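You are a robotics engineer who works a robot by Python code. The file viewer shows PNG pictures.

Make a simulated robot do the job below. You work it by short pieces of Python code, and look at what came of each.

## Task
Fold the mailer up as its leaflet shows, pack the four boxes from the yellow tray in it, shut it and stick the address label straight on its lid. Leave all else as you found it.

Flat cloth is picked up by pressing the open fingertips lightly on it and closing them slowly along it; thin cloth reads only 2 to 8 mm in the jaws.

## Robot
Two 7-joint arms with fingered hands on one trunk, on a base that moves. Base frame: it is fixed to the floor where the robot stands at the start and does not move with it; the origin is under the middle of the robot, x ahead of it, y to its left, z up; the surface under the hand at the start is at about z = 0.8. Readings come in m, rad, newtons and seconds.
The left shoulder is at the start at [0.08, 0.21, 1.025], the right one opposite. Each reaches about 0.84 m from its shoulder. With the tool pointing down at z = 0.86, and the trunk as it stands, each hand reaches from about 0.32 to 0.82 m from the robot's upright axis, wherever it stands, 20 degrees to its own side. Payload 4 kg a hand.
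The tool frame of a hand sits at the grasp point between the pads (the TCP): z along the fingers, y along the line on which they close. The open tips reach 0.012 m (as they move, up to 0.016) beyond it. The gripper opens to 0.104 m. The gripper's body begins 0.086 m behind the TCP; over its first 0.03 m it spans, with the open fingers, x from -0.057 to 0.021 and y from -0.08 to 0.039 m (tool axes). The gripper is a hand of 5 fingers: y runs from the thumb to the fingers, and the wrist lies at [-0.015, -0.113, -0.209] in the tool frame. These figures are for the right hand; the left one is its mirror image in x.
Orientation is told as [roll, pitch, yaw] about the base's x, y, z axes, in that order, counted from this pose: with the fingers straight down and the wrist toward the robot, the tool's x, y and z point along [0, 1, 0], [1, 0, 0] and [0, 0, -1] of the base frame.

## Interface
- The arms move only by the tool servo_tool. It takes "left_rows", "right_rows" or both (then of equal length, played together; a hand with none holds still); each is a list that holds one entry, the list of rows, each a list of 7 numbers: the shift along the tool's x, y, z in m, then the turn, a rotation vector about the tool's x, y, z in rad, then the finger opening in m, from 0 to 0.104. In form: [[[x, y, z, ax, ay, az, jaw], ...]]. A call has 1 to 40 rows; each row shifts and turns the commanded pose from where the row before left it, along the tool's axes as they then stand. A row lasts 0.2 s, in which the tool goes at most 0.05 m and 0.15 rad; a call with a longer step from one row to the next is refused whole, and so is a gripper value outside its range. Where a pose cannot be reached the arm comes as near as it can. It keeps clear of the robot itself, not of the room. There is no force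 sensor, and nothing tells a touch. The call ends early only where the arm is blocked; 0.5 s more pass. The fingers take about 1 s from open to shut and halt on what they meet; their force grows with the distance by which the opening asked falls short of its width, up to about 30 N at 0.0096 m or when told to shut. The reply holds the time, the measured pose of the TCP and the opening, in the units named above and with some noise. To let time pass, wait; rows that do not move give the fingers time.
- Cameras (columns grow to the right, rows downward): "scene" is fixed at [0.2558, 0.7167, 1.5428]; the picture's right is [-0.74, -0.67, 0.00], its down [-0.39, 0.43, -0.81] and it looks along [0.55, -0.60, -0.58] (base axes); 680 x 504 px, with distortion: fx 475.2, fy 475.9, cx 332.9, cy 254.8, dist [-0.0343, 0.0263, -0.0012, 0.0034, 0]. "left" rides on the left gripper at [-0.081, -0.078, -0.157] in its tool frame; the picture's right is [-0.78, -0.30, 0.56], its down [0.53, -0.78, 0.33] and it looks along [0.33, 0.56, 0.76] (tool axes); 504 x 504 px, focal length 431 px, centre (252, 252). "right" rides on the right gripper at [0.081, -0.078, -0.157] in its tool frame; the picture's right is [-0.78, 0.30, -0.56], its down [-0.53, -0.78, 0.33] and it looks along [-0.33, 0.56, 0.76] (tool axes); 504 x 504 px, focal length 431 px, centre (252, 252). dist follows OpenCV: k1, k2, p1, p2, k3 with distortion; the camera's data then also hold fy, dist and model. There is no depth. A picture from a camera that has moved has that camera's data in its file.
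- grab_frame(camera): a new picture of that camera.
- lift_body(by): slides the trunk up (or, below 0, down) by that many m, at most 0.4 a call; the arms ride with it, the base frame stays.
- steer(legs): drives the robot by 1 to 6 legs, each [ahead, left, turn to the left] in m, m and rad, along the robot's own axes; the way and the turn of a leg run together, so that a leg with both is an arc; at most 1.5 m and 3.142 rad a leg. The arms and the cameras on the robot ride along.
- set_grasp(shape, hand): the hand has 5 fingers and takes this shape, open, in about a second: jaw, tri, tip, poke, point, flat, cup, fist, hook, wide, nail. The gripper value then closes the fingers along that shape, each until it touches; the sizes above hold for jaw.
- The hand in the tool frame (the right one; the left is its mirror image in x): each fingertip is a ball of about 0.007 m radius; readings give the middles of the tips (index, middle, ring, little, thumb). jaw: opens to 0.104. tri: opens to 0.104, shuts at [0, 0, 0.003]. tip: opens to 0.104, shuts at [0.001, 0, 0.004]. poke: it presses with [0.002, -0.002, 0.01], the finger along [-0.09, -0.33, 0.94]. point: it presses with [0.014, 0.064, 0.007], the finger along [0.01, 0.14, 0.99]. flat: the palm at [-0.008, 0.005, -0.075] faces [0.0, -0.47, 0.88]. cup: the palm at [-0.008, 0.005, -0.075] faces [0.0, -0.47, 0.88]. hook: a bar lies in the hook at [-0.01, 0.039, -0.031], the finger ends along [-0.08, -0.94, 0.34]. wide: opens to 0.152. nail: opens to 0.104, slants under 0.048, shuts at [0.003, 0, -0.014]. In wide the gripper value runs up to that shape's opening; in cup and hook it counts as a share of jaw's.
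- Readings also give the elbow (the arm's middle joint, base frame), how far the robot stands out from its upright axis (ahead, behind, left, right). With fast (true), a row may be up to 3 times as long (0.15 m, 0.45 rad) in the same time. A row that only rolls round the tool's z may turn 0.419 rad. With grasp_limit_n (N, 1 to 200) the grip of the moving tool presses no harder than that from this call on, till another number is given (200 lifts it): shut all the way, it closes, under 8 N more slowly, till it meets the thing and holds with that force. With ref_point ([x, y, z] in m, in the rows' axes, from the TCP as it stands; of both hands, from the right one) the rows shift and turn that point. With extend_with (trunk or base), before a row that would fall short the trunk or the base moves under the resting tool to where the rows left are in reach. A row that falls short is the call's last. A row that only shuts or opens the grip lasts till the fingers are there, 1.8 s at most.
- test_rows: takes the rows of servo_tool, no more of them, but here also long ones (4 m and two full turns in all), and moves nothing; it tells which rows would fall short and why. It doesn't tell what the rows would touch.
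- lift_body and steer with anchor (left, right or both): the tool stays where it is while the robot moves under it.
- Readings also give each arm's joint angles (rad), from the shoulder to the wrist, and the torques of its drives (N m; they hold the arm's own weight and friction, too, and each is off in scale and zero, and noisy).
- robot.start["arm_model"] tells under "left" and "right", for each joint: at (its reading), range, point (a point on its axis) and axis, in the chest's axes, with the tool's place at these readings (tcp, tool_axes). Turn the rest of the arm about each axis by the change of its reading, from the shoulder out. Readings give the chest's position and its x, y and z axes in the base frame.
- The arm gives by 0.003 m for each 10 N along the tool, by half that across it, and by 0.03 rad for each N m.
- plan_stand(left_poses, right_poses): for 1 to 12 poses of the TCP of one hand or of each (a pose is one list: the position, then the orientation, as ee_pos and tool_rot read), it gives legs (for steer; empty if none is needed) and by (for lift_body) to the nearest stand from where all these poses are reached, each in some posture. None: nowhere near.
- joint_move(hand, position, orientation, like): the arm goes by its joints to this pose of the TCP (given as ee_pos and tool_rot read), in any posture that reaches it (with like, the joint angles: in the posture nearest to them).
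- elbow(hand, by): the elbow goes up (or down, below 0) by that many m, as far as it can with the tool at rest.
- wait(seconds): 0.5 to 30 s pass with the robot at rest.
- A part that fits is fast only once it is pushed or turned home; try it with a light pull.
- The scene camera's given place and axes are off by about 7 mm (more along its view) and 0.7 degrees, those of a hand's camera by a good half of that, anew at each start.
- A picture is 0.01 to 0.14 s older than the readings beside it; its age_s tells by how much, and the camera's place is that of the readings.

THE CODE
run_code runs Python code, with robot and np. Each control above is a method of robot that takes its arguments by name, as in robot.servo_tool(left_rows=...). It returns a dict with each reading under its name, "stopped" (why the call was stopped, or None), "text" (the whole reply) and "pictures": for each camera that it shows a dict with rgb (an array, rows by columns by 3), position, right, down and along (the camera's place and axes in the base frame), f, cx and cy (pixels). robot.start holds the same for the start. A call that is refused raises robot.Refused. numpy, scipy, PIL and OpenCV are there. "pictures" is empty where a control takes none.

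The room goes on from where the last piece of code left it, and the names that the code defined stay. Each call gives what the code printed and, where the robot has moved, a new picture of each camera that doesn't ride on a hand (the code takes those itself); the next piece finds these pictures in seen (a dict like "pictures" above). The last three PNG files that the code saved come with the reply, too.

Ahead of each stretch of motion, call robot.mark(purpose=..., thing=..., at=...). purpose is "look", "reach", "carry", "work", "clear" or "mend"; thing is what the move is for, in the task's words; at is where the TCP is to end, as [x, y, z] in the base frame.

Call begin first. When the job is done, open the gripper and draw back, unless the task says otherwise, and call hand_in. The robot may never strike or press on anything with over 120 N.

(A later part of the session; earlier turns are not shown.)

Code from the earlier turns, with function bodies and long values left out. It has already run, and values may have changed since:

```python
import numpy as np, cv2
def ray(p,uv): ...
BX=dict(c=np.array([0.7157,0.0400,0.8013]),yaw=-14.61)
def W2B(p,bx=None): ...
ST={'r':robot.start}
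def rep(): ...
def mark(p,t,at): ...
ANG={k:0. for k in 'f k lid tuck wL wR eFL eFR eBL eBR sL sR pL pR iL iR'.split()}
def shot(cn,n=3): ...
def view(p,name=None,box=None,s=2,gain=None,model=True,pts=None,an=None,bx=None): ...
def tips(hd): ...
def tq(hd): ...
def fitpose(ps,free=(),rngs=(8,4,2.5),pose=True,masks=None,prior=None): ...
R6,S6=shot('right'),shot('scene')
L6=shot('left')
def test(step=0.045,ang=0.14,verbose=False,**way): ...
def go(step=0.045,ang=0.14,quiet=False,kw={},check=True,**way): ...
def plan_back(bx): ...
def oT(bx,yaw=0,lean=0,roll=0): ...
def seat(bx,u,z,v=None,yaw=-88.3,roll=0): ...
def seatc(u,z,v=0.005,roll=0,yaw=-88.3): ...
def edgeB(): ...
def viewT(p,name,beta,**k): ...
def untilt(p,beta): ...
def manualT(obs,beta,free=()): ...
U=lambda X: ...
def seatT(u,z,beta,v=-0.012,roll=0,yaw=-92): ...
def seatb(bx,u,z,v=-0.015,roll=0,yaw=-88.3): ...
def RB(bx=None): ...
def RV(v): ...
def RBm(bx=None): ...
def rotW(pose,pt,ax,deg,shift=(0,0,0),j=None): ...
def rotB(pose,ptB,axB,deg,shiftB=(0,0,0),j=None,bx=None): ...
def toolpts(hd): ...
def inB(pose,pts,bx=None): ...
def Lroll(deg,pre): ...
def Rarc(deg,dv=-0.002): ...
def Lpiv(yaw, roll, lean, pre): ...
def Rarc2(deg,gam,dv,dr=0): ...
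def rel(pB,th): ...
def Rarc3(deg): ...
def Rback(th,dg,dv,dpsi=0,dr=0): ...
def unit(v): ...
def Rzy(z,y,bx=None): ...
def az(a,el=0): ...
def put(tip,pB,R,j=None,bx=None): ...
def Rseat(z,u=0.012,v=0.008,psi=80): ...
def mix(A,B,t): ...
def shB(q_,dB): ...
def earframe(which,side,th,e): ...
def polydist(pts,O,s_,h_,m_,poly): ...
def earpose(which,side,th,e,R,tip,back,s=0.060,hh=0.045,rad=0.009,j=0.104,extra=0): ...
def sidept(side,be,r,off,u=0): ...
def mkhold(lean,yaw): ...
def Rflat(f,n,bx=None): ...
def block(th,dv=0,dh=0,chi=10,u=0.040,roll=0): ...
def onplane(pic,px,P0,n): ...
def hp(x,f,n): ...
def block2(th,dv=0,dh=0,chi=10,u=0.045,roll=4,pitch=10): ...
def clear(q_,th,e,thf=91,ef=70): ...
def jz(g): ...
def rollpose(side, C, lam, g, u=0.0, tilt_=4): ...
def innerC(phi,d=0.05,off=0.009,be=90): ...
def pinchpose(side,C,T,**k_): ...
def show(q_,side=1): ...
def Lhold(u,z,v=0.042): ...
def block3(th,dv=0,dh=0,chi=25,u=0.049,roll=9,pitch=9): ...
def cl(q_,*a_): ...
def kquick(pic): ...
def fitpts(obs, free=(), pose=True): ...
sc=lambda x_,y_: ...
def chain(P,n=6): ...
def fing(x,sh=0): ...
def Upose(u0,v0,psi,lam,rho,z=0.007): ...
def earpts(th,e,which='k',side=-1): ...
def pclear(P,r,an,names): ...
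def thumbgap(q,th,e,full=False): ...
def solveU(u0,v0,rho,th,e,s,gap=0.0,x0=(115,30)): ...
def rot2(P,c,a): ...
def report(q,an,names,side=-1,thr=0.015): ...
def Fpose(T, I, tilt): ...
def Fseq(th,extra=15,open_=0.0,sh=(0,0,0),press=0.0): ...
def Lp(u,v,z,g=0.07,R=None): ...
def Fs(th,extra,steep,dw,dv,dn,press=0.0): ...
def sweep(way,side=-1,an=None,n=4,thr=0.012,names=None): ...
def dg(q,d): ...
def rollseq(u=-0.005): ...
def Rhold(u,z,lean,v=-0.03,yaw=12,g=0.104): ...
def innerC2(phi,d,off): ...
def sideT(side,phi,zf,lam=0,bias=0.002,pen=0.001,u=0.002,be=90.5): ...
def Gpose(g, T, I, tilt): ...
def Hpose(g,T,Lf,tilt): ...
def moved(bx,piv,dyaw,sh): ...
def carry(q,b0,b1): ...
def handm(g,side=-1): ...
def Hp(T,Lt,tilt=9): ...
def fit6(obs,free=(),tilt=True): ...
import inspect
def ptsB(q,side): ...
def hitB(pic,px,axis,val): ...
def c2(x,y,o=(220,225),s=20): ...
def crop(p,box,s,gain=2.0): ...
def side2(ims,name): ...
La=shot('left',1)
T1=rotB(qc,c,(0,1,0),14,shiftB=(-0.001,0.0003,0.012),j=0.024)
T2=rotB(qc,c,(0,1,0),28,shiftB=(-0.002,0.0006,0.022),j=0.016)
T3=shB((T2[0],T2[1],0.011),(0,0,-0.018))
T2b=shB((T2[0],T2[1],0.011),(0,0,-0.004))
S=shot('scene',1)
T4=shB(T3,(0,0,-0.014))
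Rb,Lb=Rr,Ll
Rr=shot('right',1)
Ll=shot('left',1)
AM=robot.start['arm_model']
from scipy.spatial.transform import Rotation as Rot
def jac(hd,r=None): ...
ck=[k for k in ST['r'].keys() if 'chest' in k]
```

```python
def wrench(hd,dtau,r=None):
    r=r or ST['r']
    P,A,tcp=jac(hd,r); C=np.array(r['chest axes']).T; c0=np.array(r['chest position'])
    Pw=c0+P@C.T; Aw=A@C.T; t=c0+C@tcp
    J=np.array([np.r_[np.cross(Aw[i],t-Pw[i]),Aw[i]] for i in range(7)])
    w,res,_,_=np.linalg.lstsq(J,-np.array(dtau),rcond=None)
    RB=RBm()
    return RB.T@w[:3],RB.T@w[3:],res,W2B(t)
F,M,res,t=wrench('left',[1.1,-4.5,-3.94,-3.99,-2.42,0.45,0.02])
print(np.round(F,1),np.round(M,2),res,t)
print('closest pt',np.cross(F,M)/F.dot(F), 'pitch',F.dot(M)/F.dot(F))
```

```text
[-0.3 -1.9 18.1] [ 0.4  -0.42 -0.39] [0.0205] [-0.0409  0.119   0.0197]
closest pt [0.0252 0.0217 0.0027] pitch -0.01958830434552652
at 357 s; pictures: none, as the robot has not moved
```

```python
def cc(x,y,o,s): return (o[0]+x/s-0.5,o[1]+y/s-0.5)
def rB(p,px): return RBm().T@ray(p,px)
V=[(La,cc(160,390,(190,180),6),cc(92,275,(190,180),6)),(Lb,cc(415,362,(270,190),7),cc(372,230,(270,190),7)),(Ll,cc(410,340,(270,190),7),cc(358,203,(270,190),7))]
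N=[]
for p,a,b in V:
    n=unit(np.cross(rB(p,a),rB(p,b))); N.append(n); print('cam',np.round(W2B(p['position']),4),'n',np.round(n,3))
for i,j in ((0,1),(0,2)):
    d=unit(np.cross(N[i],N[j])); d*=-np.sign(d[1]); print('dir',np.round(d,3),'slope',np.degrees(np.arctan2(d[2],-d[1])),'taper',np.degrees(np.arctan2(d[0],-d[1])))
for p,a,b in V:
    A=hitB(p,a,2,0.0765)
    # length for the flat and the sloped reading
    Bf=hitB(p,b,2,0.0765); Bs=hitB(p,b,0,A[0])
    print(np.round(A,4),'flat',np.round((Bf-A)*1000,1),'square end',np.round((Bs-A)*1000,1))
side2([crop(La,(200,215,250,265),14),crop(Lb,(305,210,355,260),14)],'l.png')
```

```text
cam [-0.1367  0.1944  0.1586] n [-0.883 -0.208 -0.422]
cam [-0.0584  0.1959  0.1965] n [-0.987  0.111  0.116]
cam [-0.0601  0.1944  0.1909] n [-0.99   0.079  0.117]
dir [-0.038 -0.862  0.505] slope 30.346433355198442 taper -2.5128912669131336
dir [-0.015 -0.884  0.468] slope 27.888531839841207 taper -0.9754855808557681
[-0.0808  0.1235  0.0765] flat [ 2.  -8.6  0. ] square end [ 0.  -5.8  2.9]
[-0.0806  0.1237  0.0765] flat [-0.9 -7.7  0. ] square end [ 0.  -4.7  4.5]
[-0.0792  0.1236  0.0765] flat [-0.6 -7.9  0. ] square end [ 0.  -5.4  3.6]
at 357 s; pictures: l.png
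```

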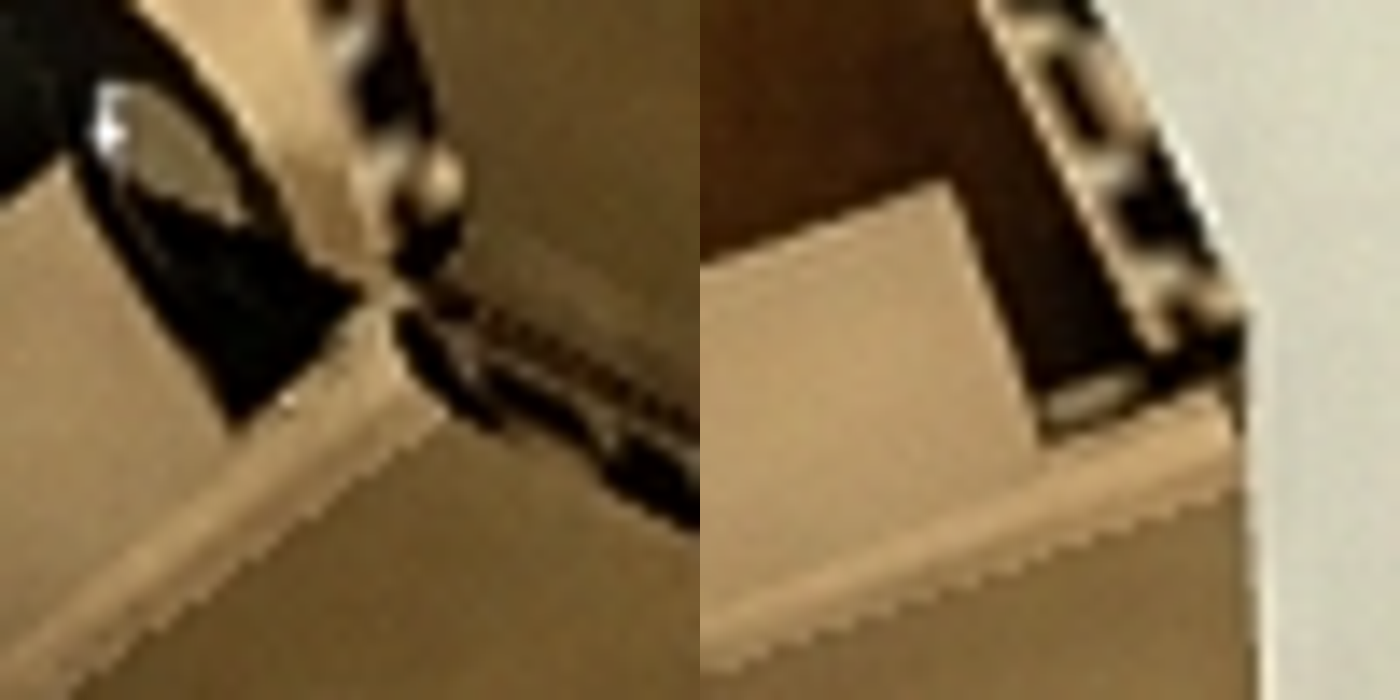

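```python
c3=W2B(T3[0]); print(c3)
U1=rotB(T3,c3,(0,1,0),6,shiftB=(-0.003,0,0.012),j=0.017)
U2=rotB(T3,c3,(0,1,0),19,shiftB=(-0.010,0,0.031),j=0.017)
U3=shB((U2[0],U2[1],0.0125),(0,0,-0.006))
U4=shB(U3,(0,0,-0.021))
print(W2B(U4[0])); print(ptsB(U2,1))
test(left=[U1,U2,U3,U4],verbose=True)
an_=dict(ANG); 
report(shB(U3,(0,0,-0.005)),an_,['lid','wL','k','f'],side=1,thr=0.02)
```

```text
[-0.0401  0.1204  0.0179]
[-0.0501  0.1204  0.0219]
[[-0.0568  0.1047  0.0497]
 [-0.0444  0.1052  0.0381]
 [-0.03    0.1047  0.0301]
 [-0.0525  0.1369  0.0471]]
5 rows: every row is in reach
at 357 s; pictures: scene
```

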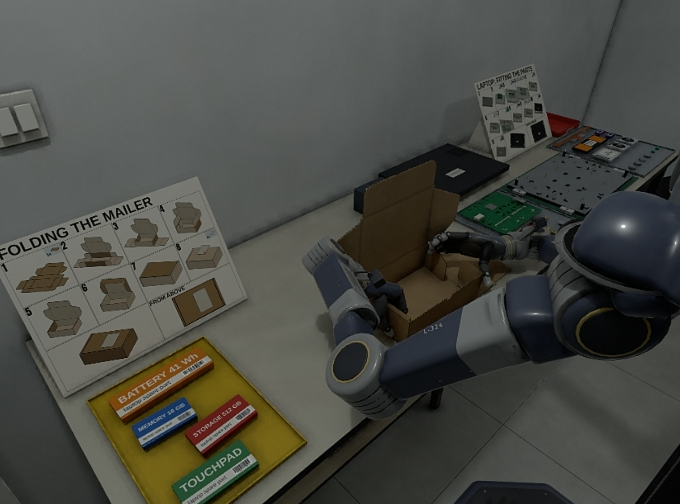

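```python
print(report(shB(U3,(0,0,-0.005)),an_,['lid','wL','k','f'],side=1,thr=0.03))
mark("work","mailer left top fold",list(U4[0]))
go(left=[U1,U2,U3,U4],step=[0.012,0.012,0.005,0.005],ang=0.10,check=False)
Rb,Lb=Rr,Ll
S=shot('scene',1); Rr=shot('right',1); Ll=shot('left',1)
print(np.round([W2B(t) for t in tips('left')],4)); print(np.round([W2B(t) for t in tips('right')],4)); print(ST['r']['left_joint torques'])
side2([crop(Rb,(130,200,280,380),5,3),crop(Rr,(130,200,280,380),5,3)],'r.png')
view(Ll,'l.png',s=2,gain=1.6,model=False)
view(S,'s.png',box=(300,140,560,400),s=4,gain=1.6)
```

```text
i[f:18@0] m[tab:20] r[tab:12] l[lid:29@12 k:28@12 tab:15] t[f:25@0] palm[lid:22@21 wL:-1@26 k:20@21] wrist[wL:-13@1]
left B [-0.047   0.1177  0.0363] err mm [ 3.1 -2.7 14.4] rot [-1.2 -5.9 -1.1] gap 0.014 q [ 0.4   1.02 -1.28  0.81  1.8  -1.69 -1.02]
right B [-0.0371 -0.094   0.0789] err mm [-3.2 -1.9 11.5] rot [-1.1 -3.1 -0.4] gap 0.1457 q [ 1.21  0.24 -0.98  1.25  1.83 -1.42 -0.61]
t 359.9 stopped None base [0.1974, 0.0248, -0.103] chest [0.1974, 0.0262, 1.2033]
[[-0.0537  0.107   0.037 ]
 [-0.0405  0.106   0.0269]
 [-0.025   0.1058  0.0182]
 [-0.0048  0.1056  0.0201]
 [-0.0504  0.1344  0.0344]]
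[[ 0.0311 -0.0831  0.1127]
 [ 0.04   -0.0848  0.0985]
 [ 0.042  -0.0865  0.0827]
 [ 0.0514 -0.1127  0.0737]
 [-0.1031 -0.1226  0.0553]]
[1.04, -0.61, -5.37, -3.3, -2.81, 1.5, 0.77]
at 360 s; pictures: scene, r.png, l.png, s.png
```

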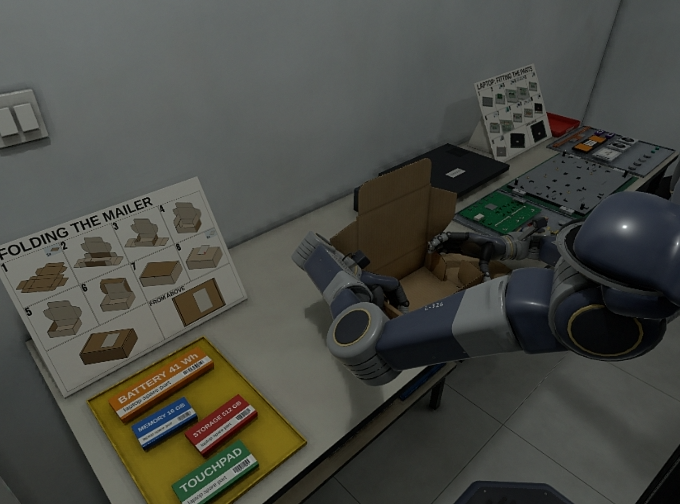

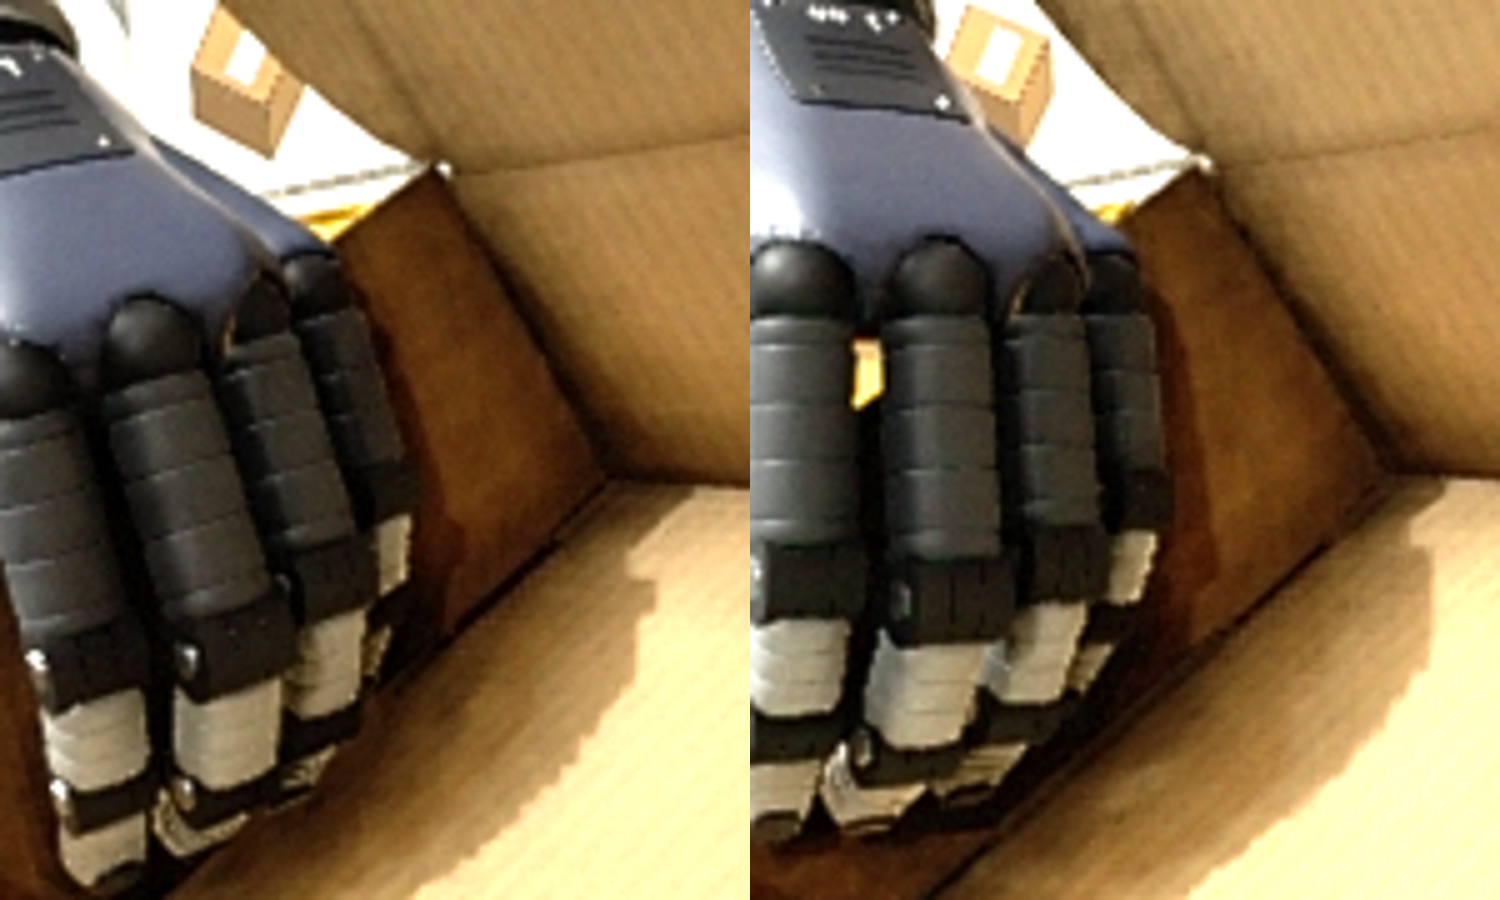

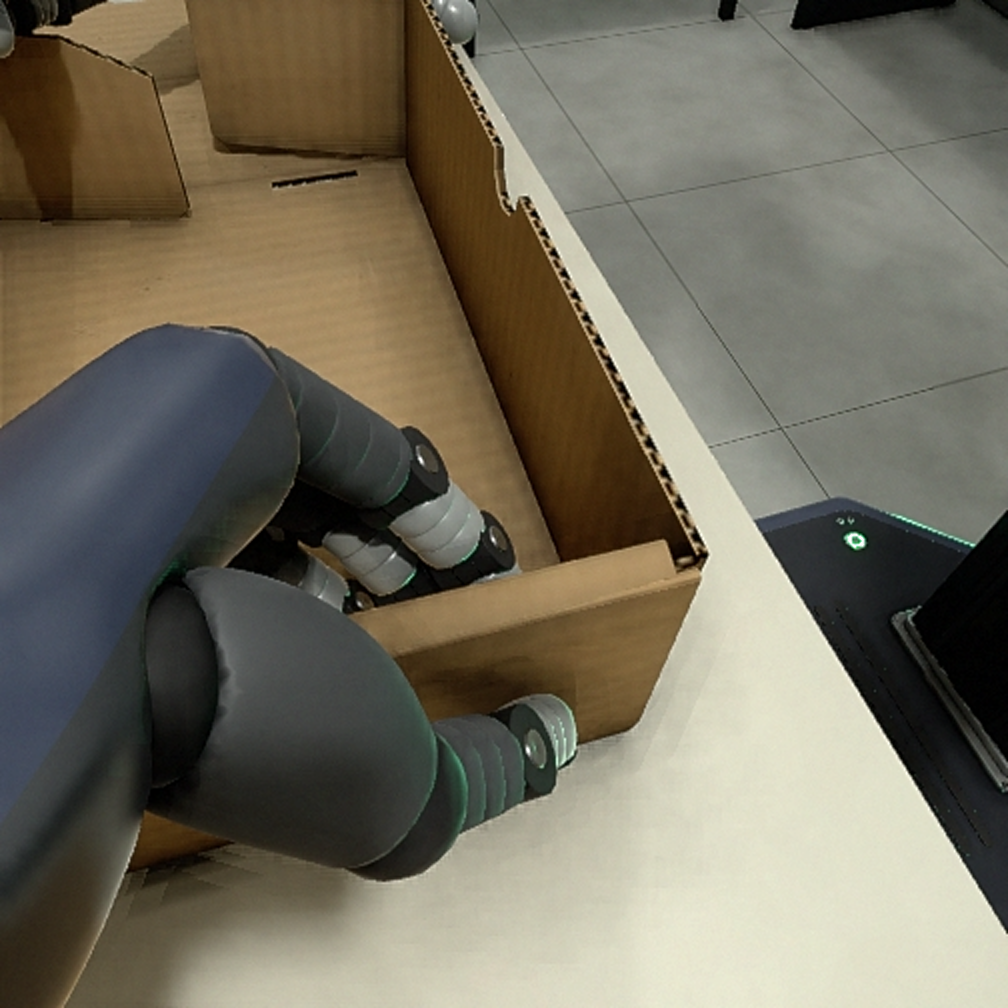

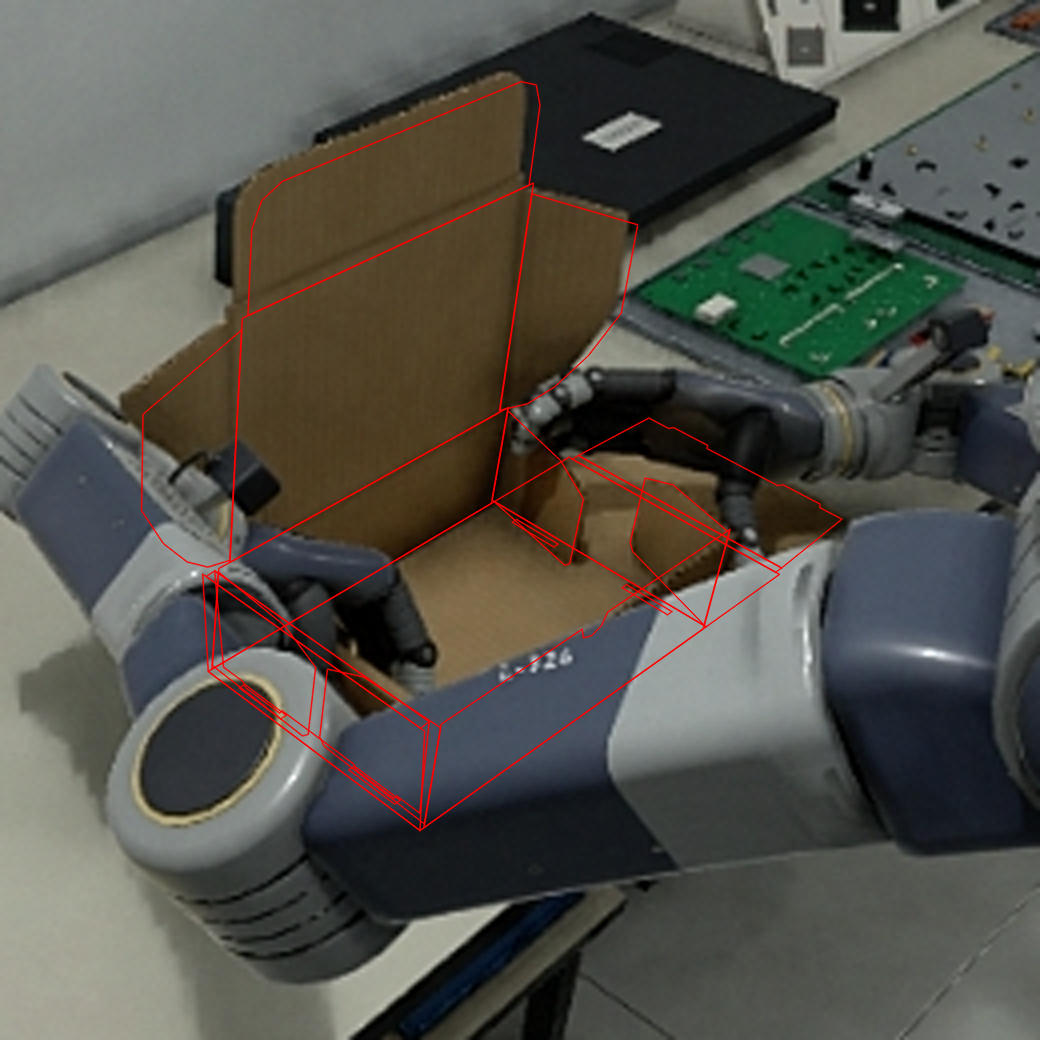

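```python
side2([crop(Rb,(195,220,245,270),14,2.5),crop(Rr,(195,220,245,270),14,2.5)],'r.png')
side2([crop(Rb,(195,285,265,355),11,4),crop(Rr,(195,285,265,355),11,4)],'r2.png')
side2([crop(Lb,(305,210,355,260),14),crop(Ll,(315,255,365,305),14)],'l.png')
```

```text
at 360 s; pictures: r.png, r2.png, l.png
```

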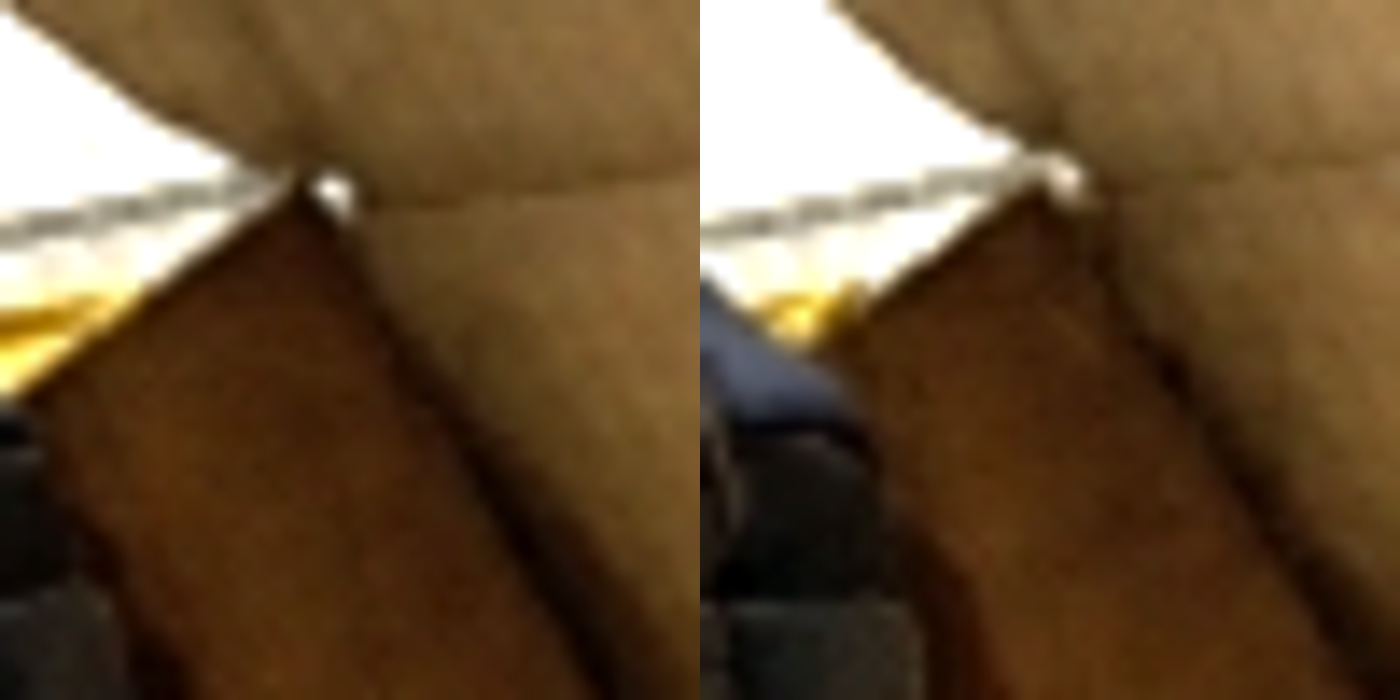

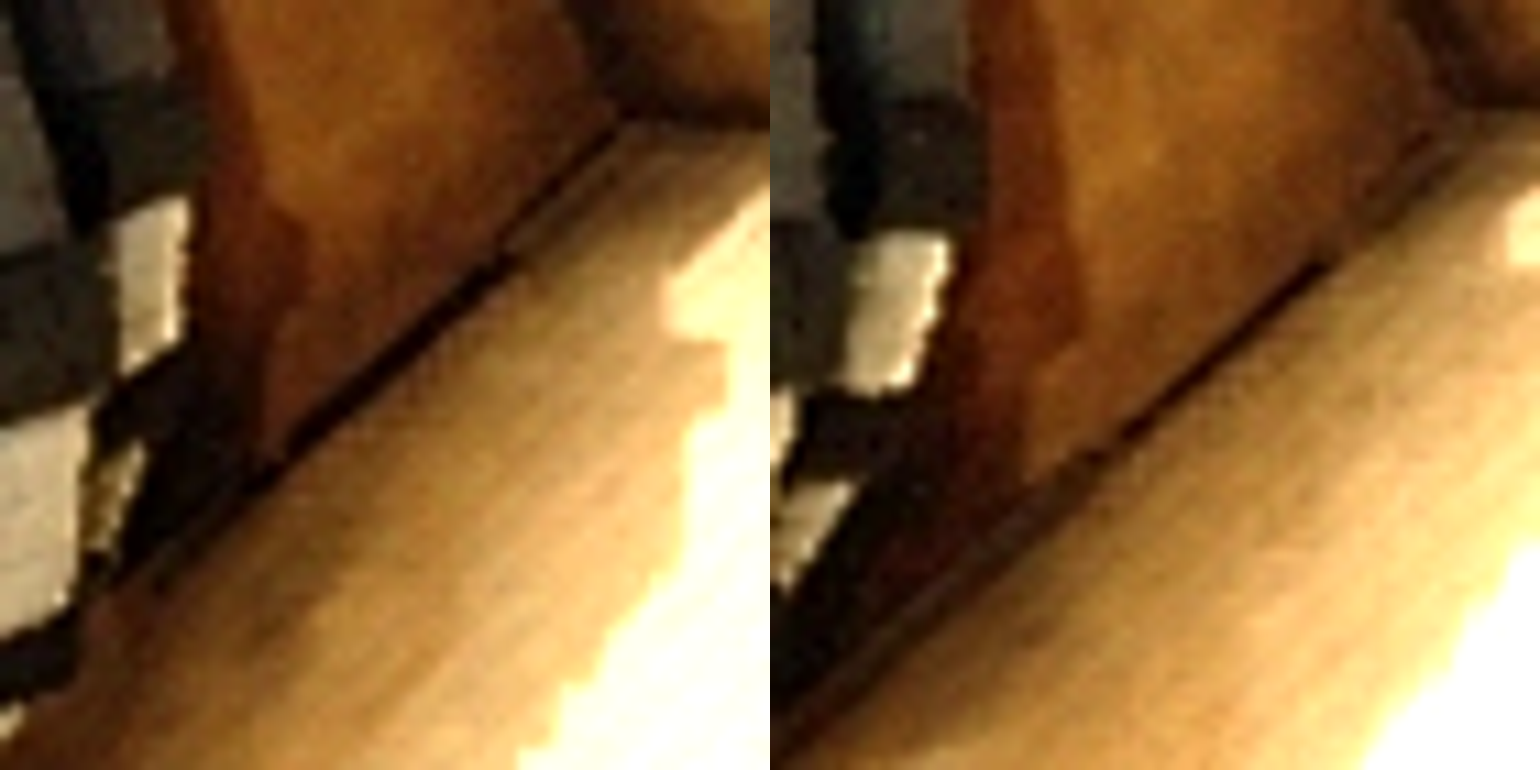

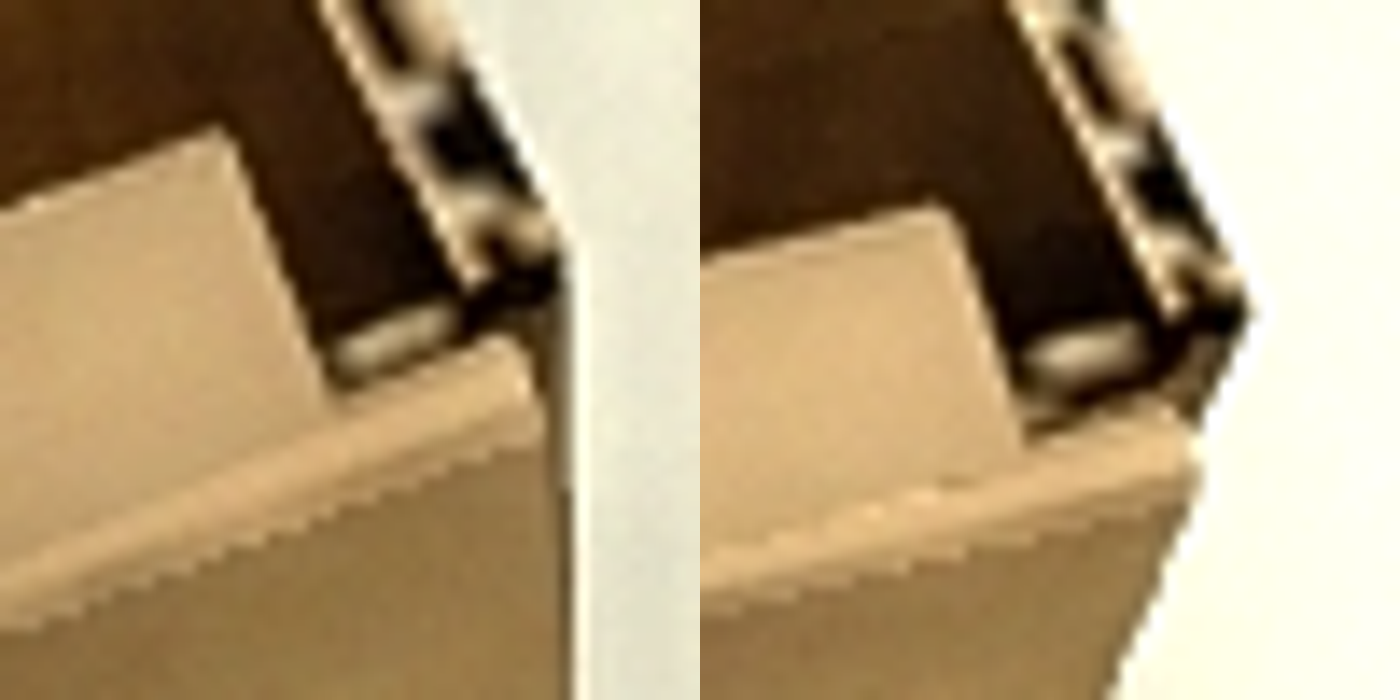

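```python
def slope(p,a,b):
    A=hitB(p,a,2,0.0765); Bs=hitB(p,b,0,A[0]); d=Bs-A
    ra,rb=rB(p,a),rB(p,b)
    ang=abs(np.arctan2(ra[1],-ra[2])-np.arctan2(rb[1],-rb[2])); o=W2B(p['position']); dist=np.hypot(*(A-o)[1:])
    el=np.degrees(abs(np.arctan2(ra[1],-ra[2])))
    print('cam',np.round(o,3),'A',np.round(A,4),'d',np.round(d*1000,1),'slope %.1f'%np.degrees(np.arctan2(d[2],-d[1])),'apparent %.2f mm at %.1f'%(ang*dist*1000,el))
slope(Ll,cc(325,445,(315,255),14),cc(245,205,(315,255),14))
slope(Lb,cc(328,402,(305,210),14),cc(220,127,(305,210),14))
F,M,res,t=wrench('left',np.array([1.04,-0.61,-5.37,-3.3,-2.81,1.5,0.77])-np.array([-0.8,9.2,2.6,4.5,1.3,0.3,0.05]))
print(np.round(F,1),np.round(M,2),res,t,np.cross(F,M)/F.dot(F))
```

```text
cam [-0.022  0.192  0.208] A [-0.078   0.1268  0.0765] d [-0.  -6.2  2.1] slope 18.8 apparent 6.41 mm at 26.3
cam [-0.06   0.194  0.191] A [-0.0791  0.1236  0.0765] d [ 0.  -5.7  3.2] slope 29.4 apparent 6.55 mm at 31.8
[-9.3 -3.6 34.7] [ 0.27 -4.13  0.51] [0.5449] [-0.0501  0.117   0.0372] [0.1087 0.0108 0.0303]
at 360 s; pictures: none, as the robot has not moved
```

```python
U5=(U4[0],U4[1],0.005)
U6=rotB(U5,(0.05,0.118,0.066),(0,1,0),4.2,shiftB=(0,0.001,-0.019),j=0.005)
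print(W2B(U6[0]))
go(left=[U5],step=0.005,ang=0.1,check=False)
R5=shot('right',1); L5=shot('left',1); print(np.round([W2B(t) for t in tips('left')],4))
go(left=[U6],step=0.004,ang=0.03,check=False)
R6=shot('right',1); L6=shot('left',1)
print(np.round([W2B(t) for t in tips('left')],4)); print(np.round([W2B(t) for t in tips('right')],4)); print(ST['r']['left_joint torques'])
F,M,res,t=wrench('left',np.array(ST['r']['left_joint torques'])-np.array([-0.8,9.2,2.6,4.5,1.3,0.3,0.05])); print(np.round(F,1),np.round(M,2))
side2([crop(p,(195,220,245,270),10,2.5) for p in (Rr,R5,R6)],'r.png')
side2([crop(p,(195,285,265,355),7,4) for p in (Rr,R5,R6)],'r2.png')
side2([crop(p,(310,250,370,310),12) for p in (L5,L6)],'l.png')
```

```text
[-0.053   0.1214  0.0104]
left B [-0.0483  0.1167  0.0366] err mm [ 1.8 -3.7 14.7] rot [-1.2 -6.  -1.8] gap 0.0109 q [ 0.39  1.02 -1.29  0.8   1.8  -1.7  -1.02]
right B [-0.0373 -0.0939  0.0789] err mm [-3.5 -1.9 11.5] rot [-1.1 -3.1 -0.4] gap 0.1457 q [ 1.21  0.24 -0.98  1.25  1.82 -1.42 -0.61]
t 360.8 stopped None base [0.1974, 0.0248, -0.103] chest [0.1973, 0.0262, 1.2032]
[[-0.0547  0.1088  0.0386]
 [-0.0422  0.1072  0.0272]
 [-0.0259  0.1055  0.0192]
 [-0.006   0.1043  0.0204]
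 [-0.0516  0.1309  0.0354]]
PROBLEM stopped in row 3 (left hand): the arm was blocked; the commanded pose is now the measured one ['stopped in row 3 (left hand): the arm was blocked; the commanded pose is now the measured one']
left B [-0.0338  0.1217  0.0347] err mm [19.2  0.3 24.3] rot [ -2.8 -12.8  -2.9] gap 0.0114 q [ 0.4   1.03 -1.27  0.83  1.78 -1.68 -1.05]
right B [-0.0285 -0.0916  0.0767] err mm [5.3 0.4 9.3] rot [-1.7 -3.9 -0.2] gap 0.1432 q [ 1.21  0.24 -0.98  1.27  1.82 -1.42 -0.62]
t 361.9 stopped stopped in row 3 (left hand): the arm was blocked; the commanded pose is now the measured one base [0.2037, 0.0242, -0.103] chest [0.208, 0.0295, 1.2017]
Traceback (most recent call last):
  File "code184", line 6, in <module>
    go(left=[U6],step=0.004,ang=0.03,check=False)
    ~~^^^^^^^^^^^^^^^^^^^^^^^^^^^^^^^^^^^^^^^^^^^
  File "code24", line 16, in go
    print('PROBLEM',r['stopped'],odd);rep();sync(list(rows));raise RuntimeError('stopped')
                                                             ^^^^^^^^^^^^^^^^^^^^^^^^^^^^^
RuntimeError: stopped
at 362 s; pictures: scene
```

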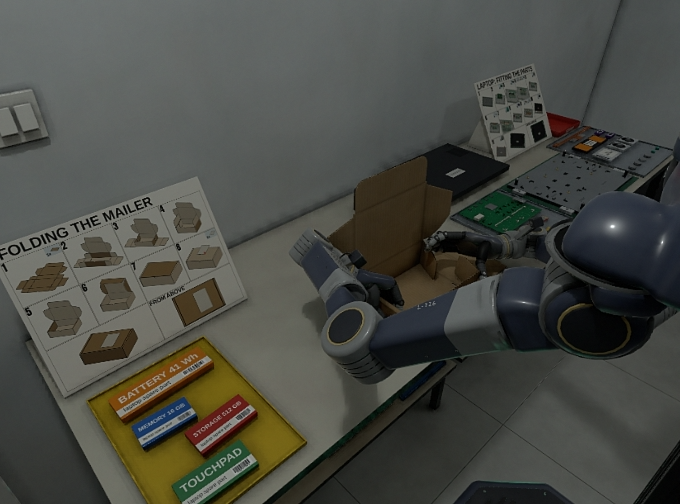

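```python
print(ST['r']['text'][-900:])
S=shot('scene',1); Rr=shot('right',1); Ll=shot('left',1)
rep(); print(ST['r']['left_joint torques'])
print(np.round([W2B(t) for t in tips('left')],4)); print(np.round([W2B(t) for t in tips('right')],4))
view(Rr,'r.png',s=2,gain=1.8); view(Ll,'l.png',s=2,gain=1.6,model=False)
view(S,'s.png',box=(300,140,560,400),s=4,gain=1.6)
```

```text
[0.5402, 0.321, 1.0424]
right_ee_pos: [0.6305, -0.1359, 0.8789]
right_tool_rot: [1.31, -0.368, 0.157]
right_finger_gap: 0.1432
right_shape: wide
right_fingertips: [[0.0061, 0.0757, -0.0088], [-0.0112, 0.0786, -0.0102], [-0.0272, 0.0776, -0.0111], [-0.0435, 0.0728, -0.0335], [-0.0002, -0.0739, -0.007]]
right_joint angles: [1.21, 0.239, -0.977, 1.267, 1.822, -1.422, -0.621]
right_joint torques: [-0.01, 4.78, 0.46, 2.61, -0.71, 0.21, 0.37]
right_elbow: [0.2604, -0.2522, 0.9065]
left joints allow a turn about the tool's z of: [0.524, -3.142]
trunk travel left (down, up): [-0.579, 0.261]
robot x, y, heading: [0.2037, 0.0242, -0.103]
stands out: [0.634, 0.27, 0.402, 0.398]
chest position: [0.208, 0.0295, 1.2017]
chest axes: [[0.9949, -0.1005, -0.0051], [0.1005, 0.9949, -0.0021], [0.0053, 0.0016, 1.0]]
stopped in row 3 (left hand): the arm was blocked; the commanded pose is now the measured one
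left B [-0.0338  0.1217  0.0347] err mm [0. 0. 0.] rot [0. 0. 0.] gap 0.0114 q [ 0.4   1.03 -1.27  0.83  1.78 -1.68 -1.05]
right B [-0.0285 -0.0916  0.0767] err mm [5.3 0.4 9.3] rot [-1.7 -3.9 -0.2] gap 0.1432 q [ 1.21  0.24 -0.98  1.27  1.82 -1.42 -0.62]
t 361.9 stopped stopped in row 3 (left hand): the arm was blocked; the commanded pose is now the measured one base [0.2037, 0.0242, -0.103] chest [0.208, 0.0295, 1.2017]
[2.12, 7.66, 0.37, -0.22, -0.38, 0.41, 0.71]
[[-0.0404  0.113   0.0358]
 [-0.0274  0.1119  0.0257]
 [-0.0107  0.111   0.018 ]
 [ 0.0089  0.1083  0.0207]
 [-0.0378  0.1321  0.0349]]
[[ 0.0383 -0.0789  0.1115]
 [ 0.0482 -0.0821  0.0973]
 [ 0.054  -0.0856  0.0828]
 [ 0.0605 -0.1106  0.0717]
 [-0.0932 -0.118   0.0516]]
at 362 s; pictures: r.png, l.png, s.png
```

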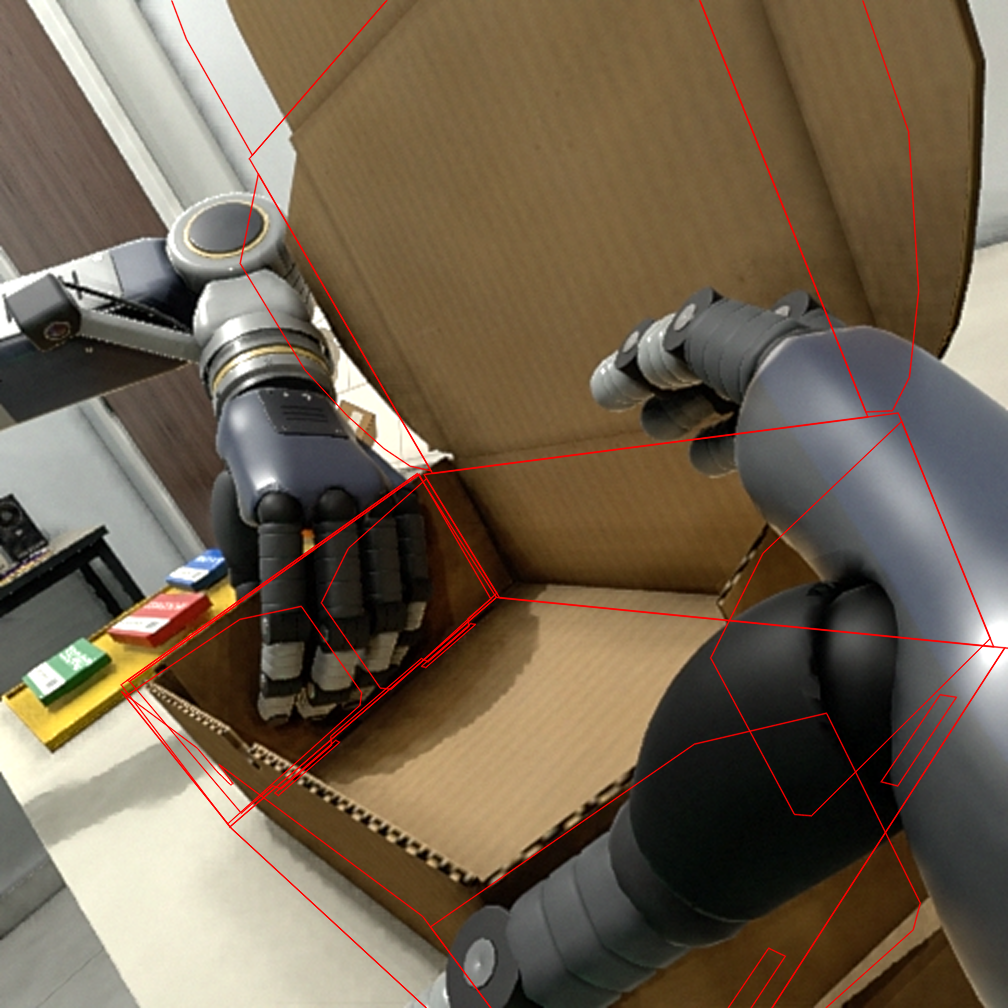

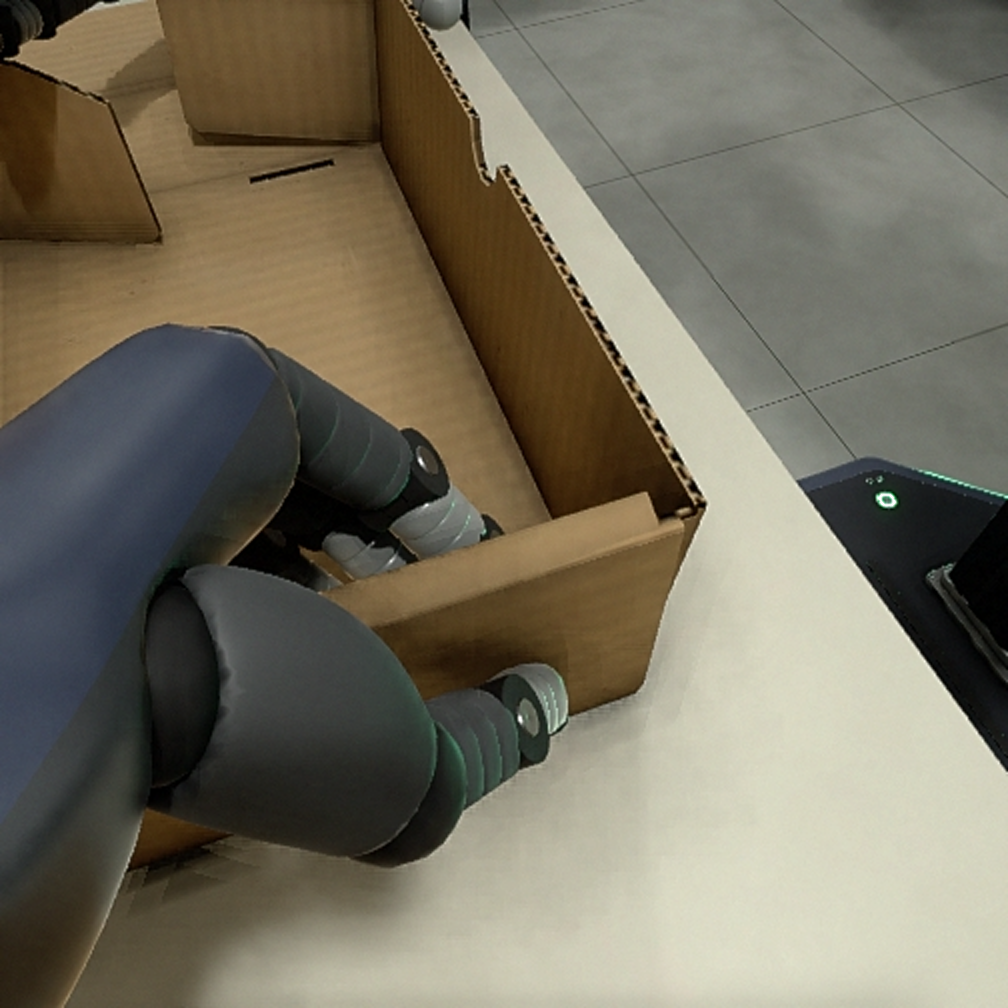

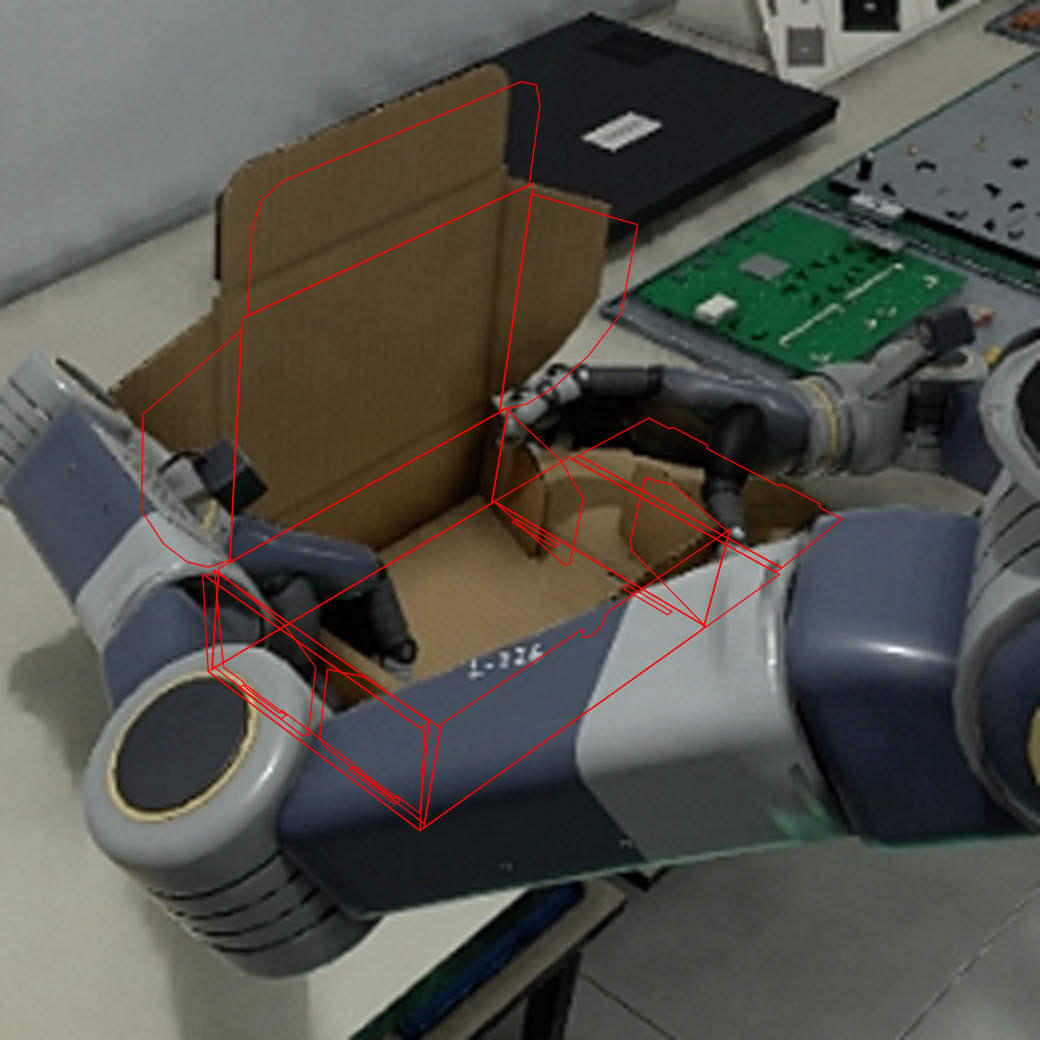

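```python
BX.update(moved(BX,(0,0,0),0,(0.013,0.002,0))); ANG.update(pL=65,iL=115,sL=90,lid=-5,eBR=120)
fitpose([S],free=('lid',),rngs=(10,6,3))
fitpose([S,Rr,Ll],free=('f','k','lid','eBR','eFR'),rngs=(8,4,2.5))
print(BX,{k:round(float(v),1) for k,v in ANG.items()})
view(Rr,'r.png',box=(50,200,300,420),s=5,gain=2.5,model=False)
side2([crop(R5,(195,285,265,355),10,4),crop(Rr,(205,275,275,345),10,4)],'r2.png')
side2([crop(L5,(310,250,370,310),12),crop(Ll,(305,230,365,290),12)],'l.png')
print(np.round([W2B(t) for t in tips('left')],4)); print(np.round([W2B(t) for t in tips('right')],4))
```

```text
fit [272] {'c': array([ 0.6835, -0.0536,  0.8022]), 'yaw': np.float64(-7.220212663134007)} {'lid': -5.0} rms 0.67
fit [276, 143, 82] {'c': array([ 0.6846, -0.052 ,  0.8022]), 'yaw': np.float64(-7.269216561620395)} {'f': 86.5, 'k': 92.0, 'lid': -4.8, 'eBR': 112.9, 'eFR': 72.3} rms 0.88
{'c': array([ 0.6846, -0.052 ,  0.8022]), 'yaw': np.float64(-7.269216561620395)} {'f': 86.5, 'k': 92.0, 'lid': -4.8, 'tuck': -0.6, 'wL': 0.0, 'wR': 35.6, 'eFL': 90.0, 'eFR': 72.3, 'eBL': 90.0, 'eBR': 112.9, 'sL': 90.0, 'sR': 0.0, 'pL': 65.0, 'pR': 0.0, 'iL': 115.0, 'iR': 0.0}
[[-0.0538  0.1146  0.0358]
 [-0.0408  0.1135  0.0257]
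 [-0.0241  0.1125  0.018 ]
 [-0.0045  0.1096  0.0207]
 [-0.051   0.1337  0.0349]]
[[ 0.0239 -0.0778  0.1115]
 [ 0.0338 -0.0809  0.0973]
 [ 0.0396 -0.0845  0.0828]
 [ 0.0459 -0.1095  0.0717]
 [-0.1078 -0.1161  0.0516]]
at 362 s; pictures: r.png, r2.png, l.png
```

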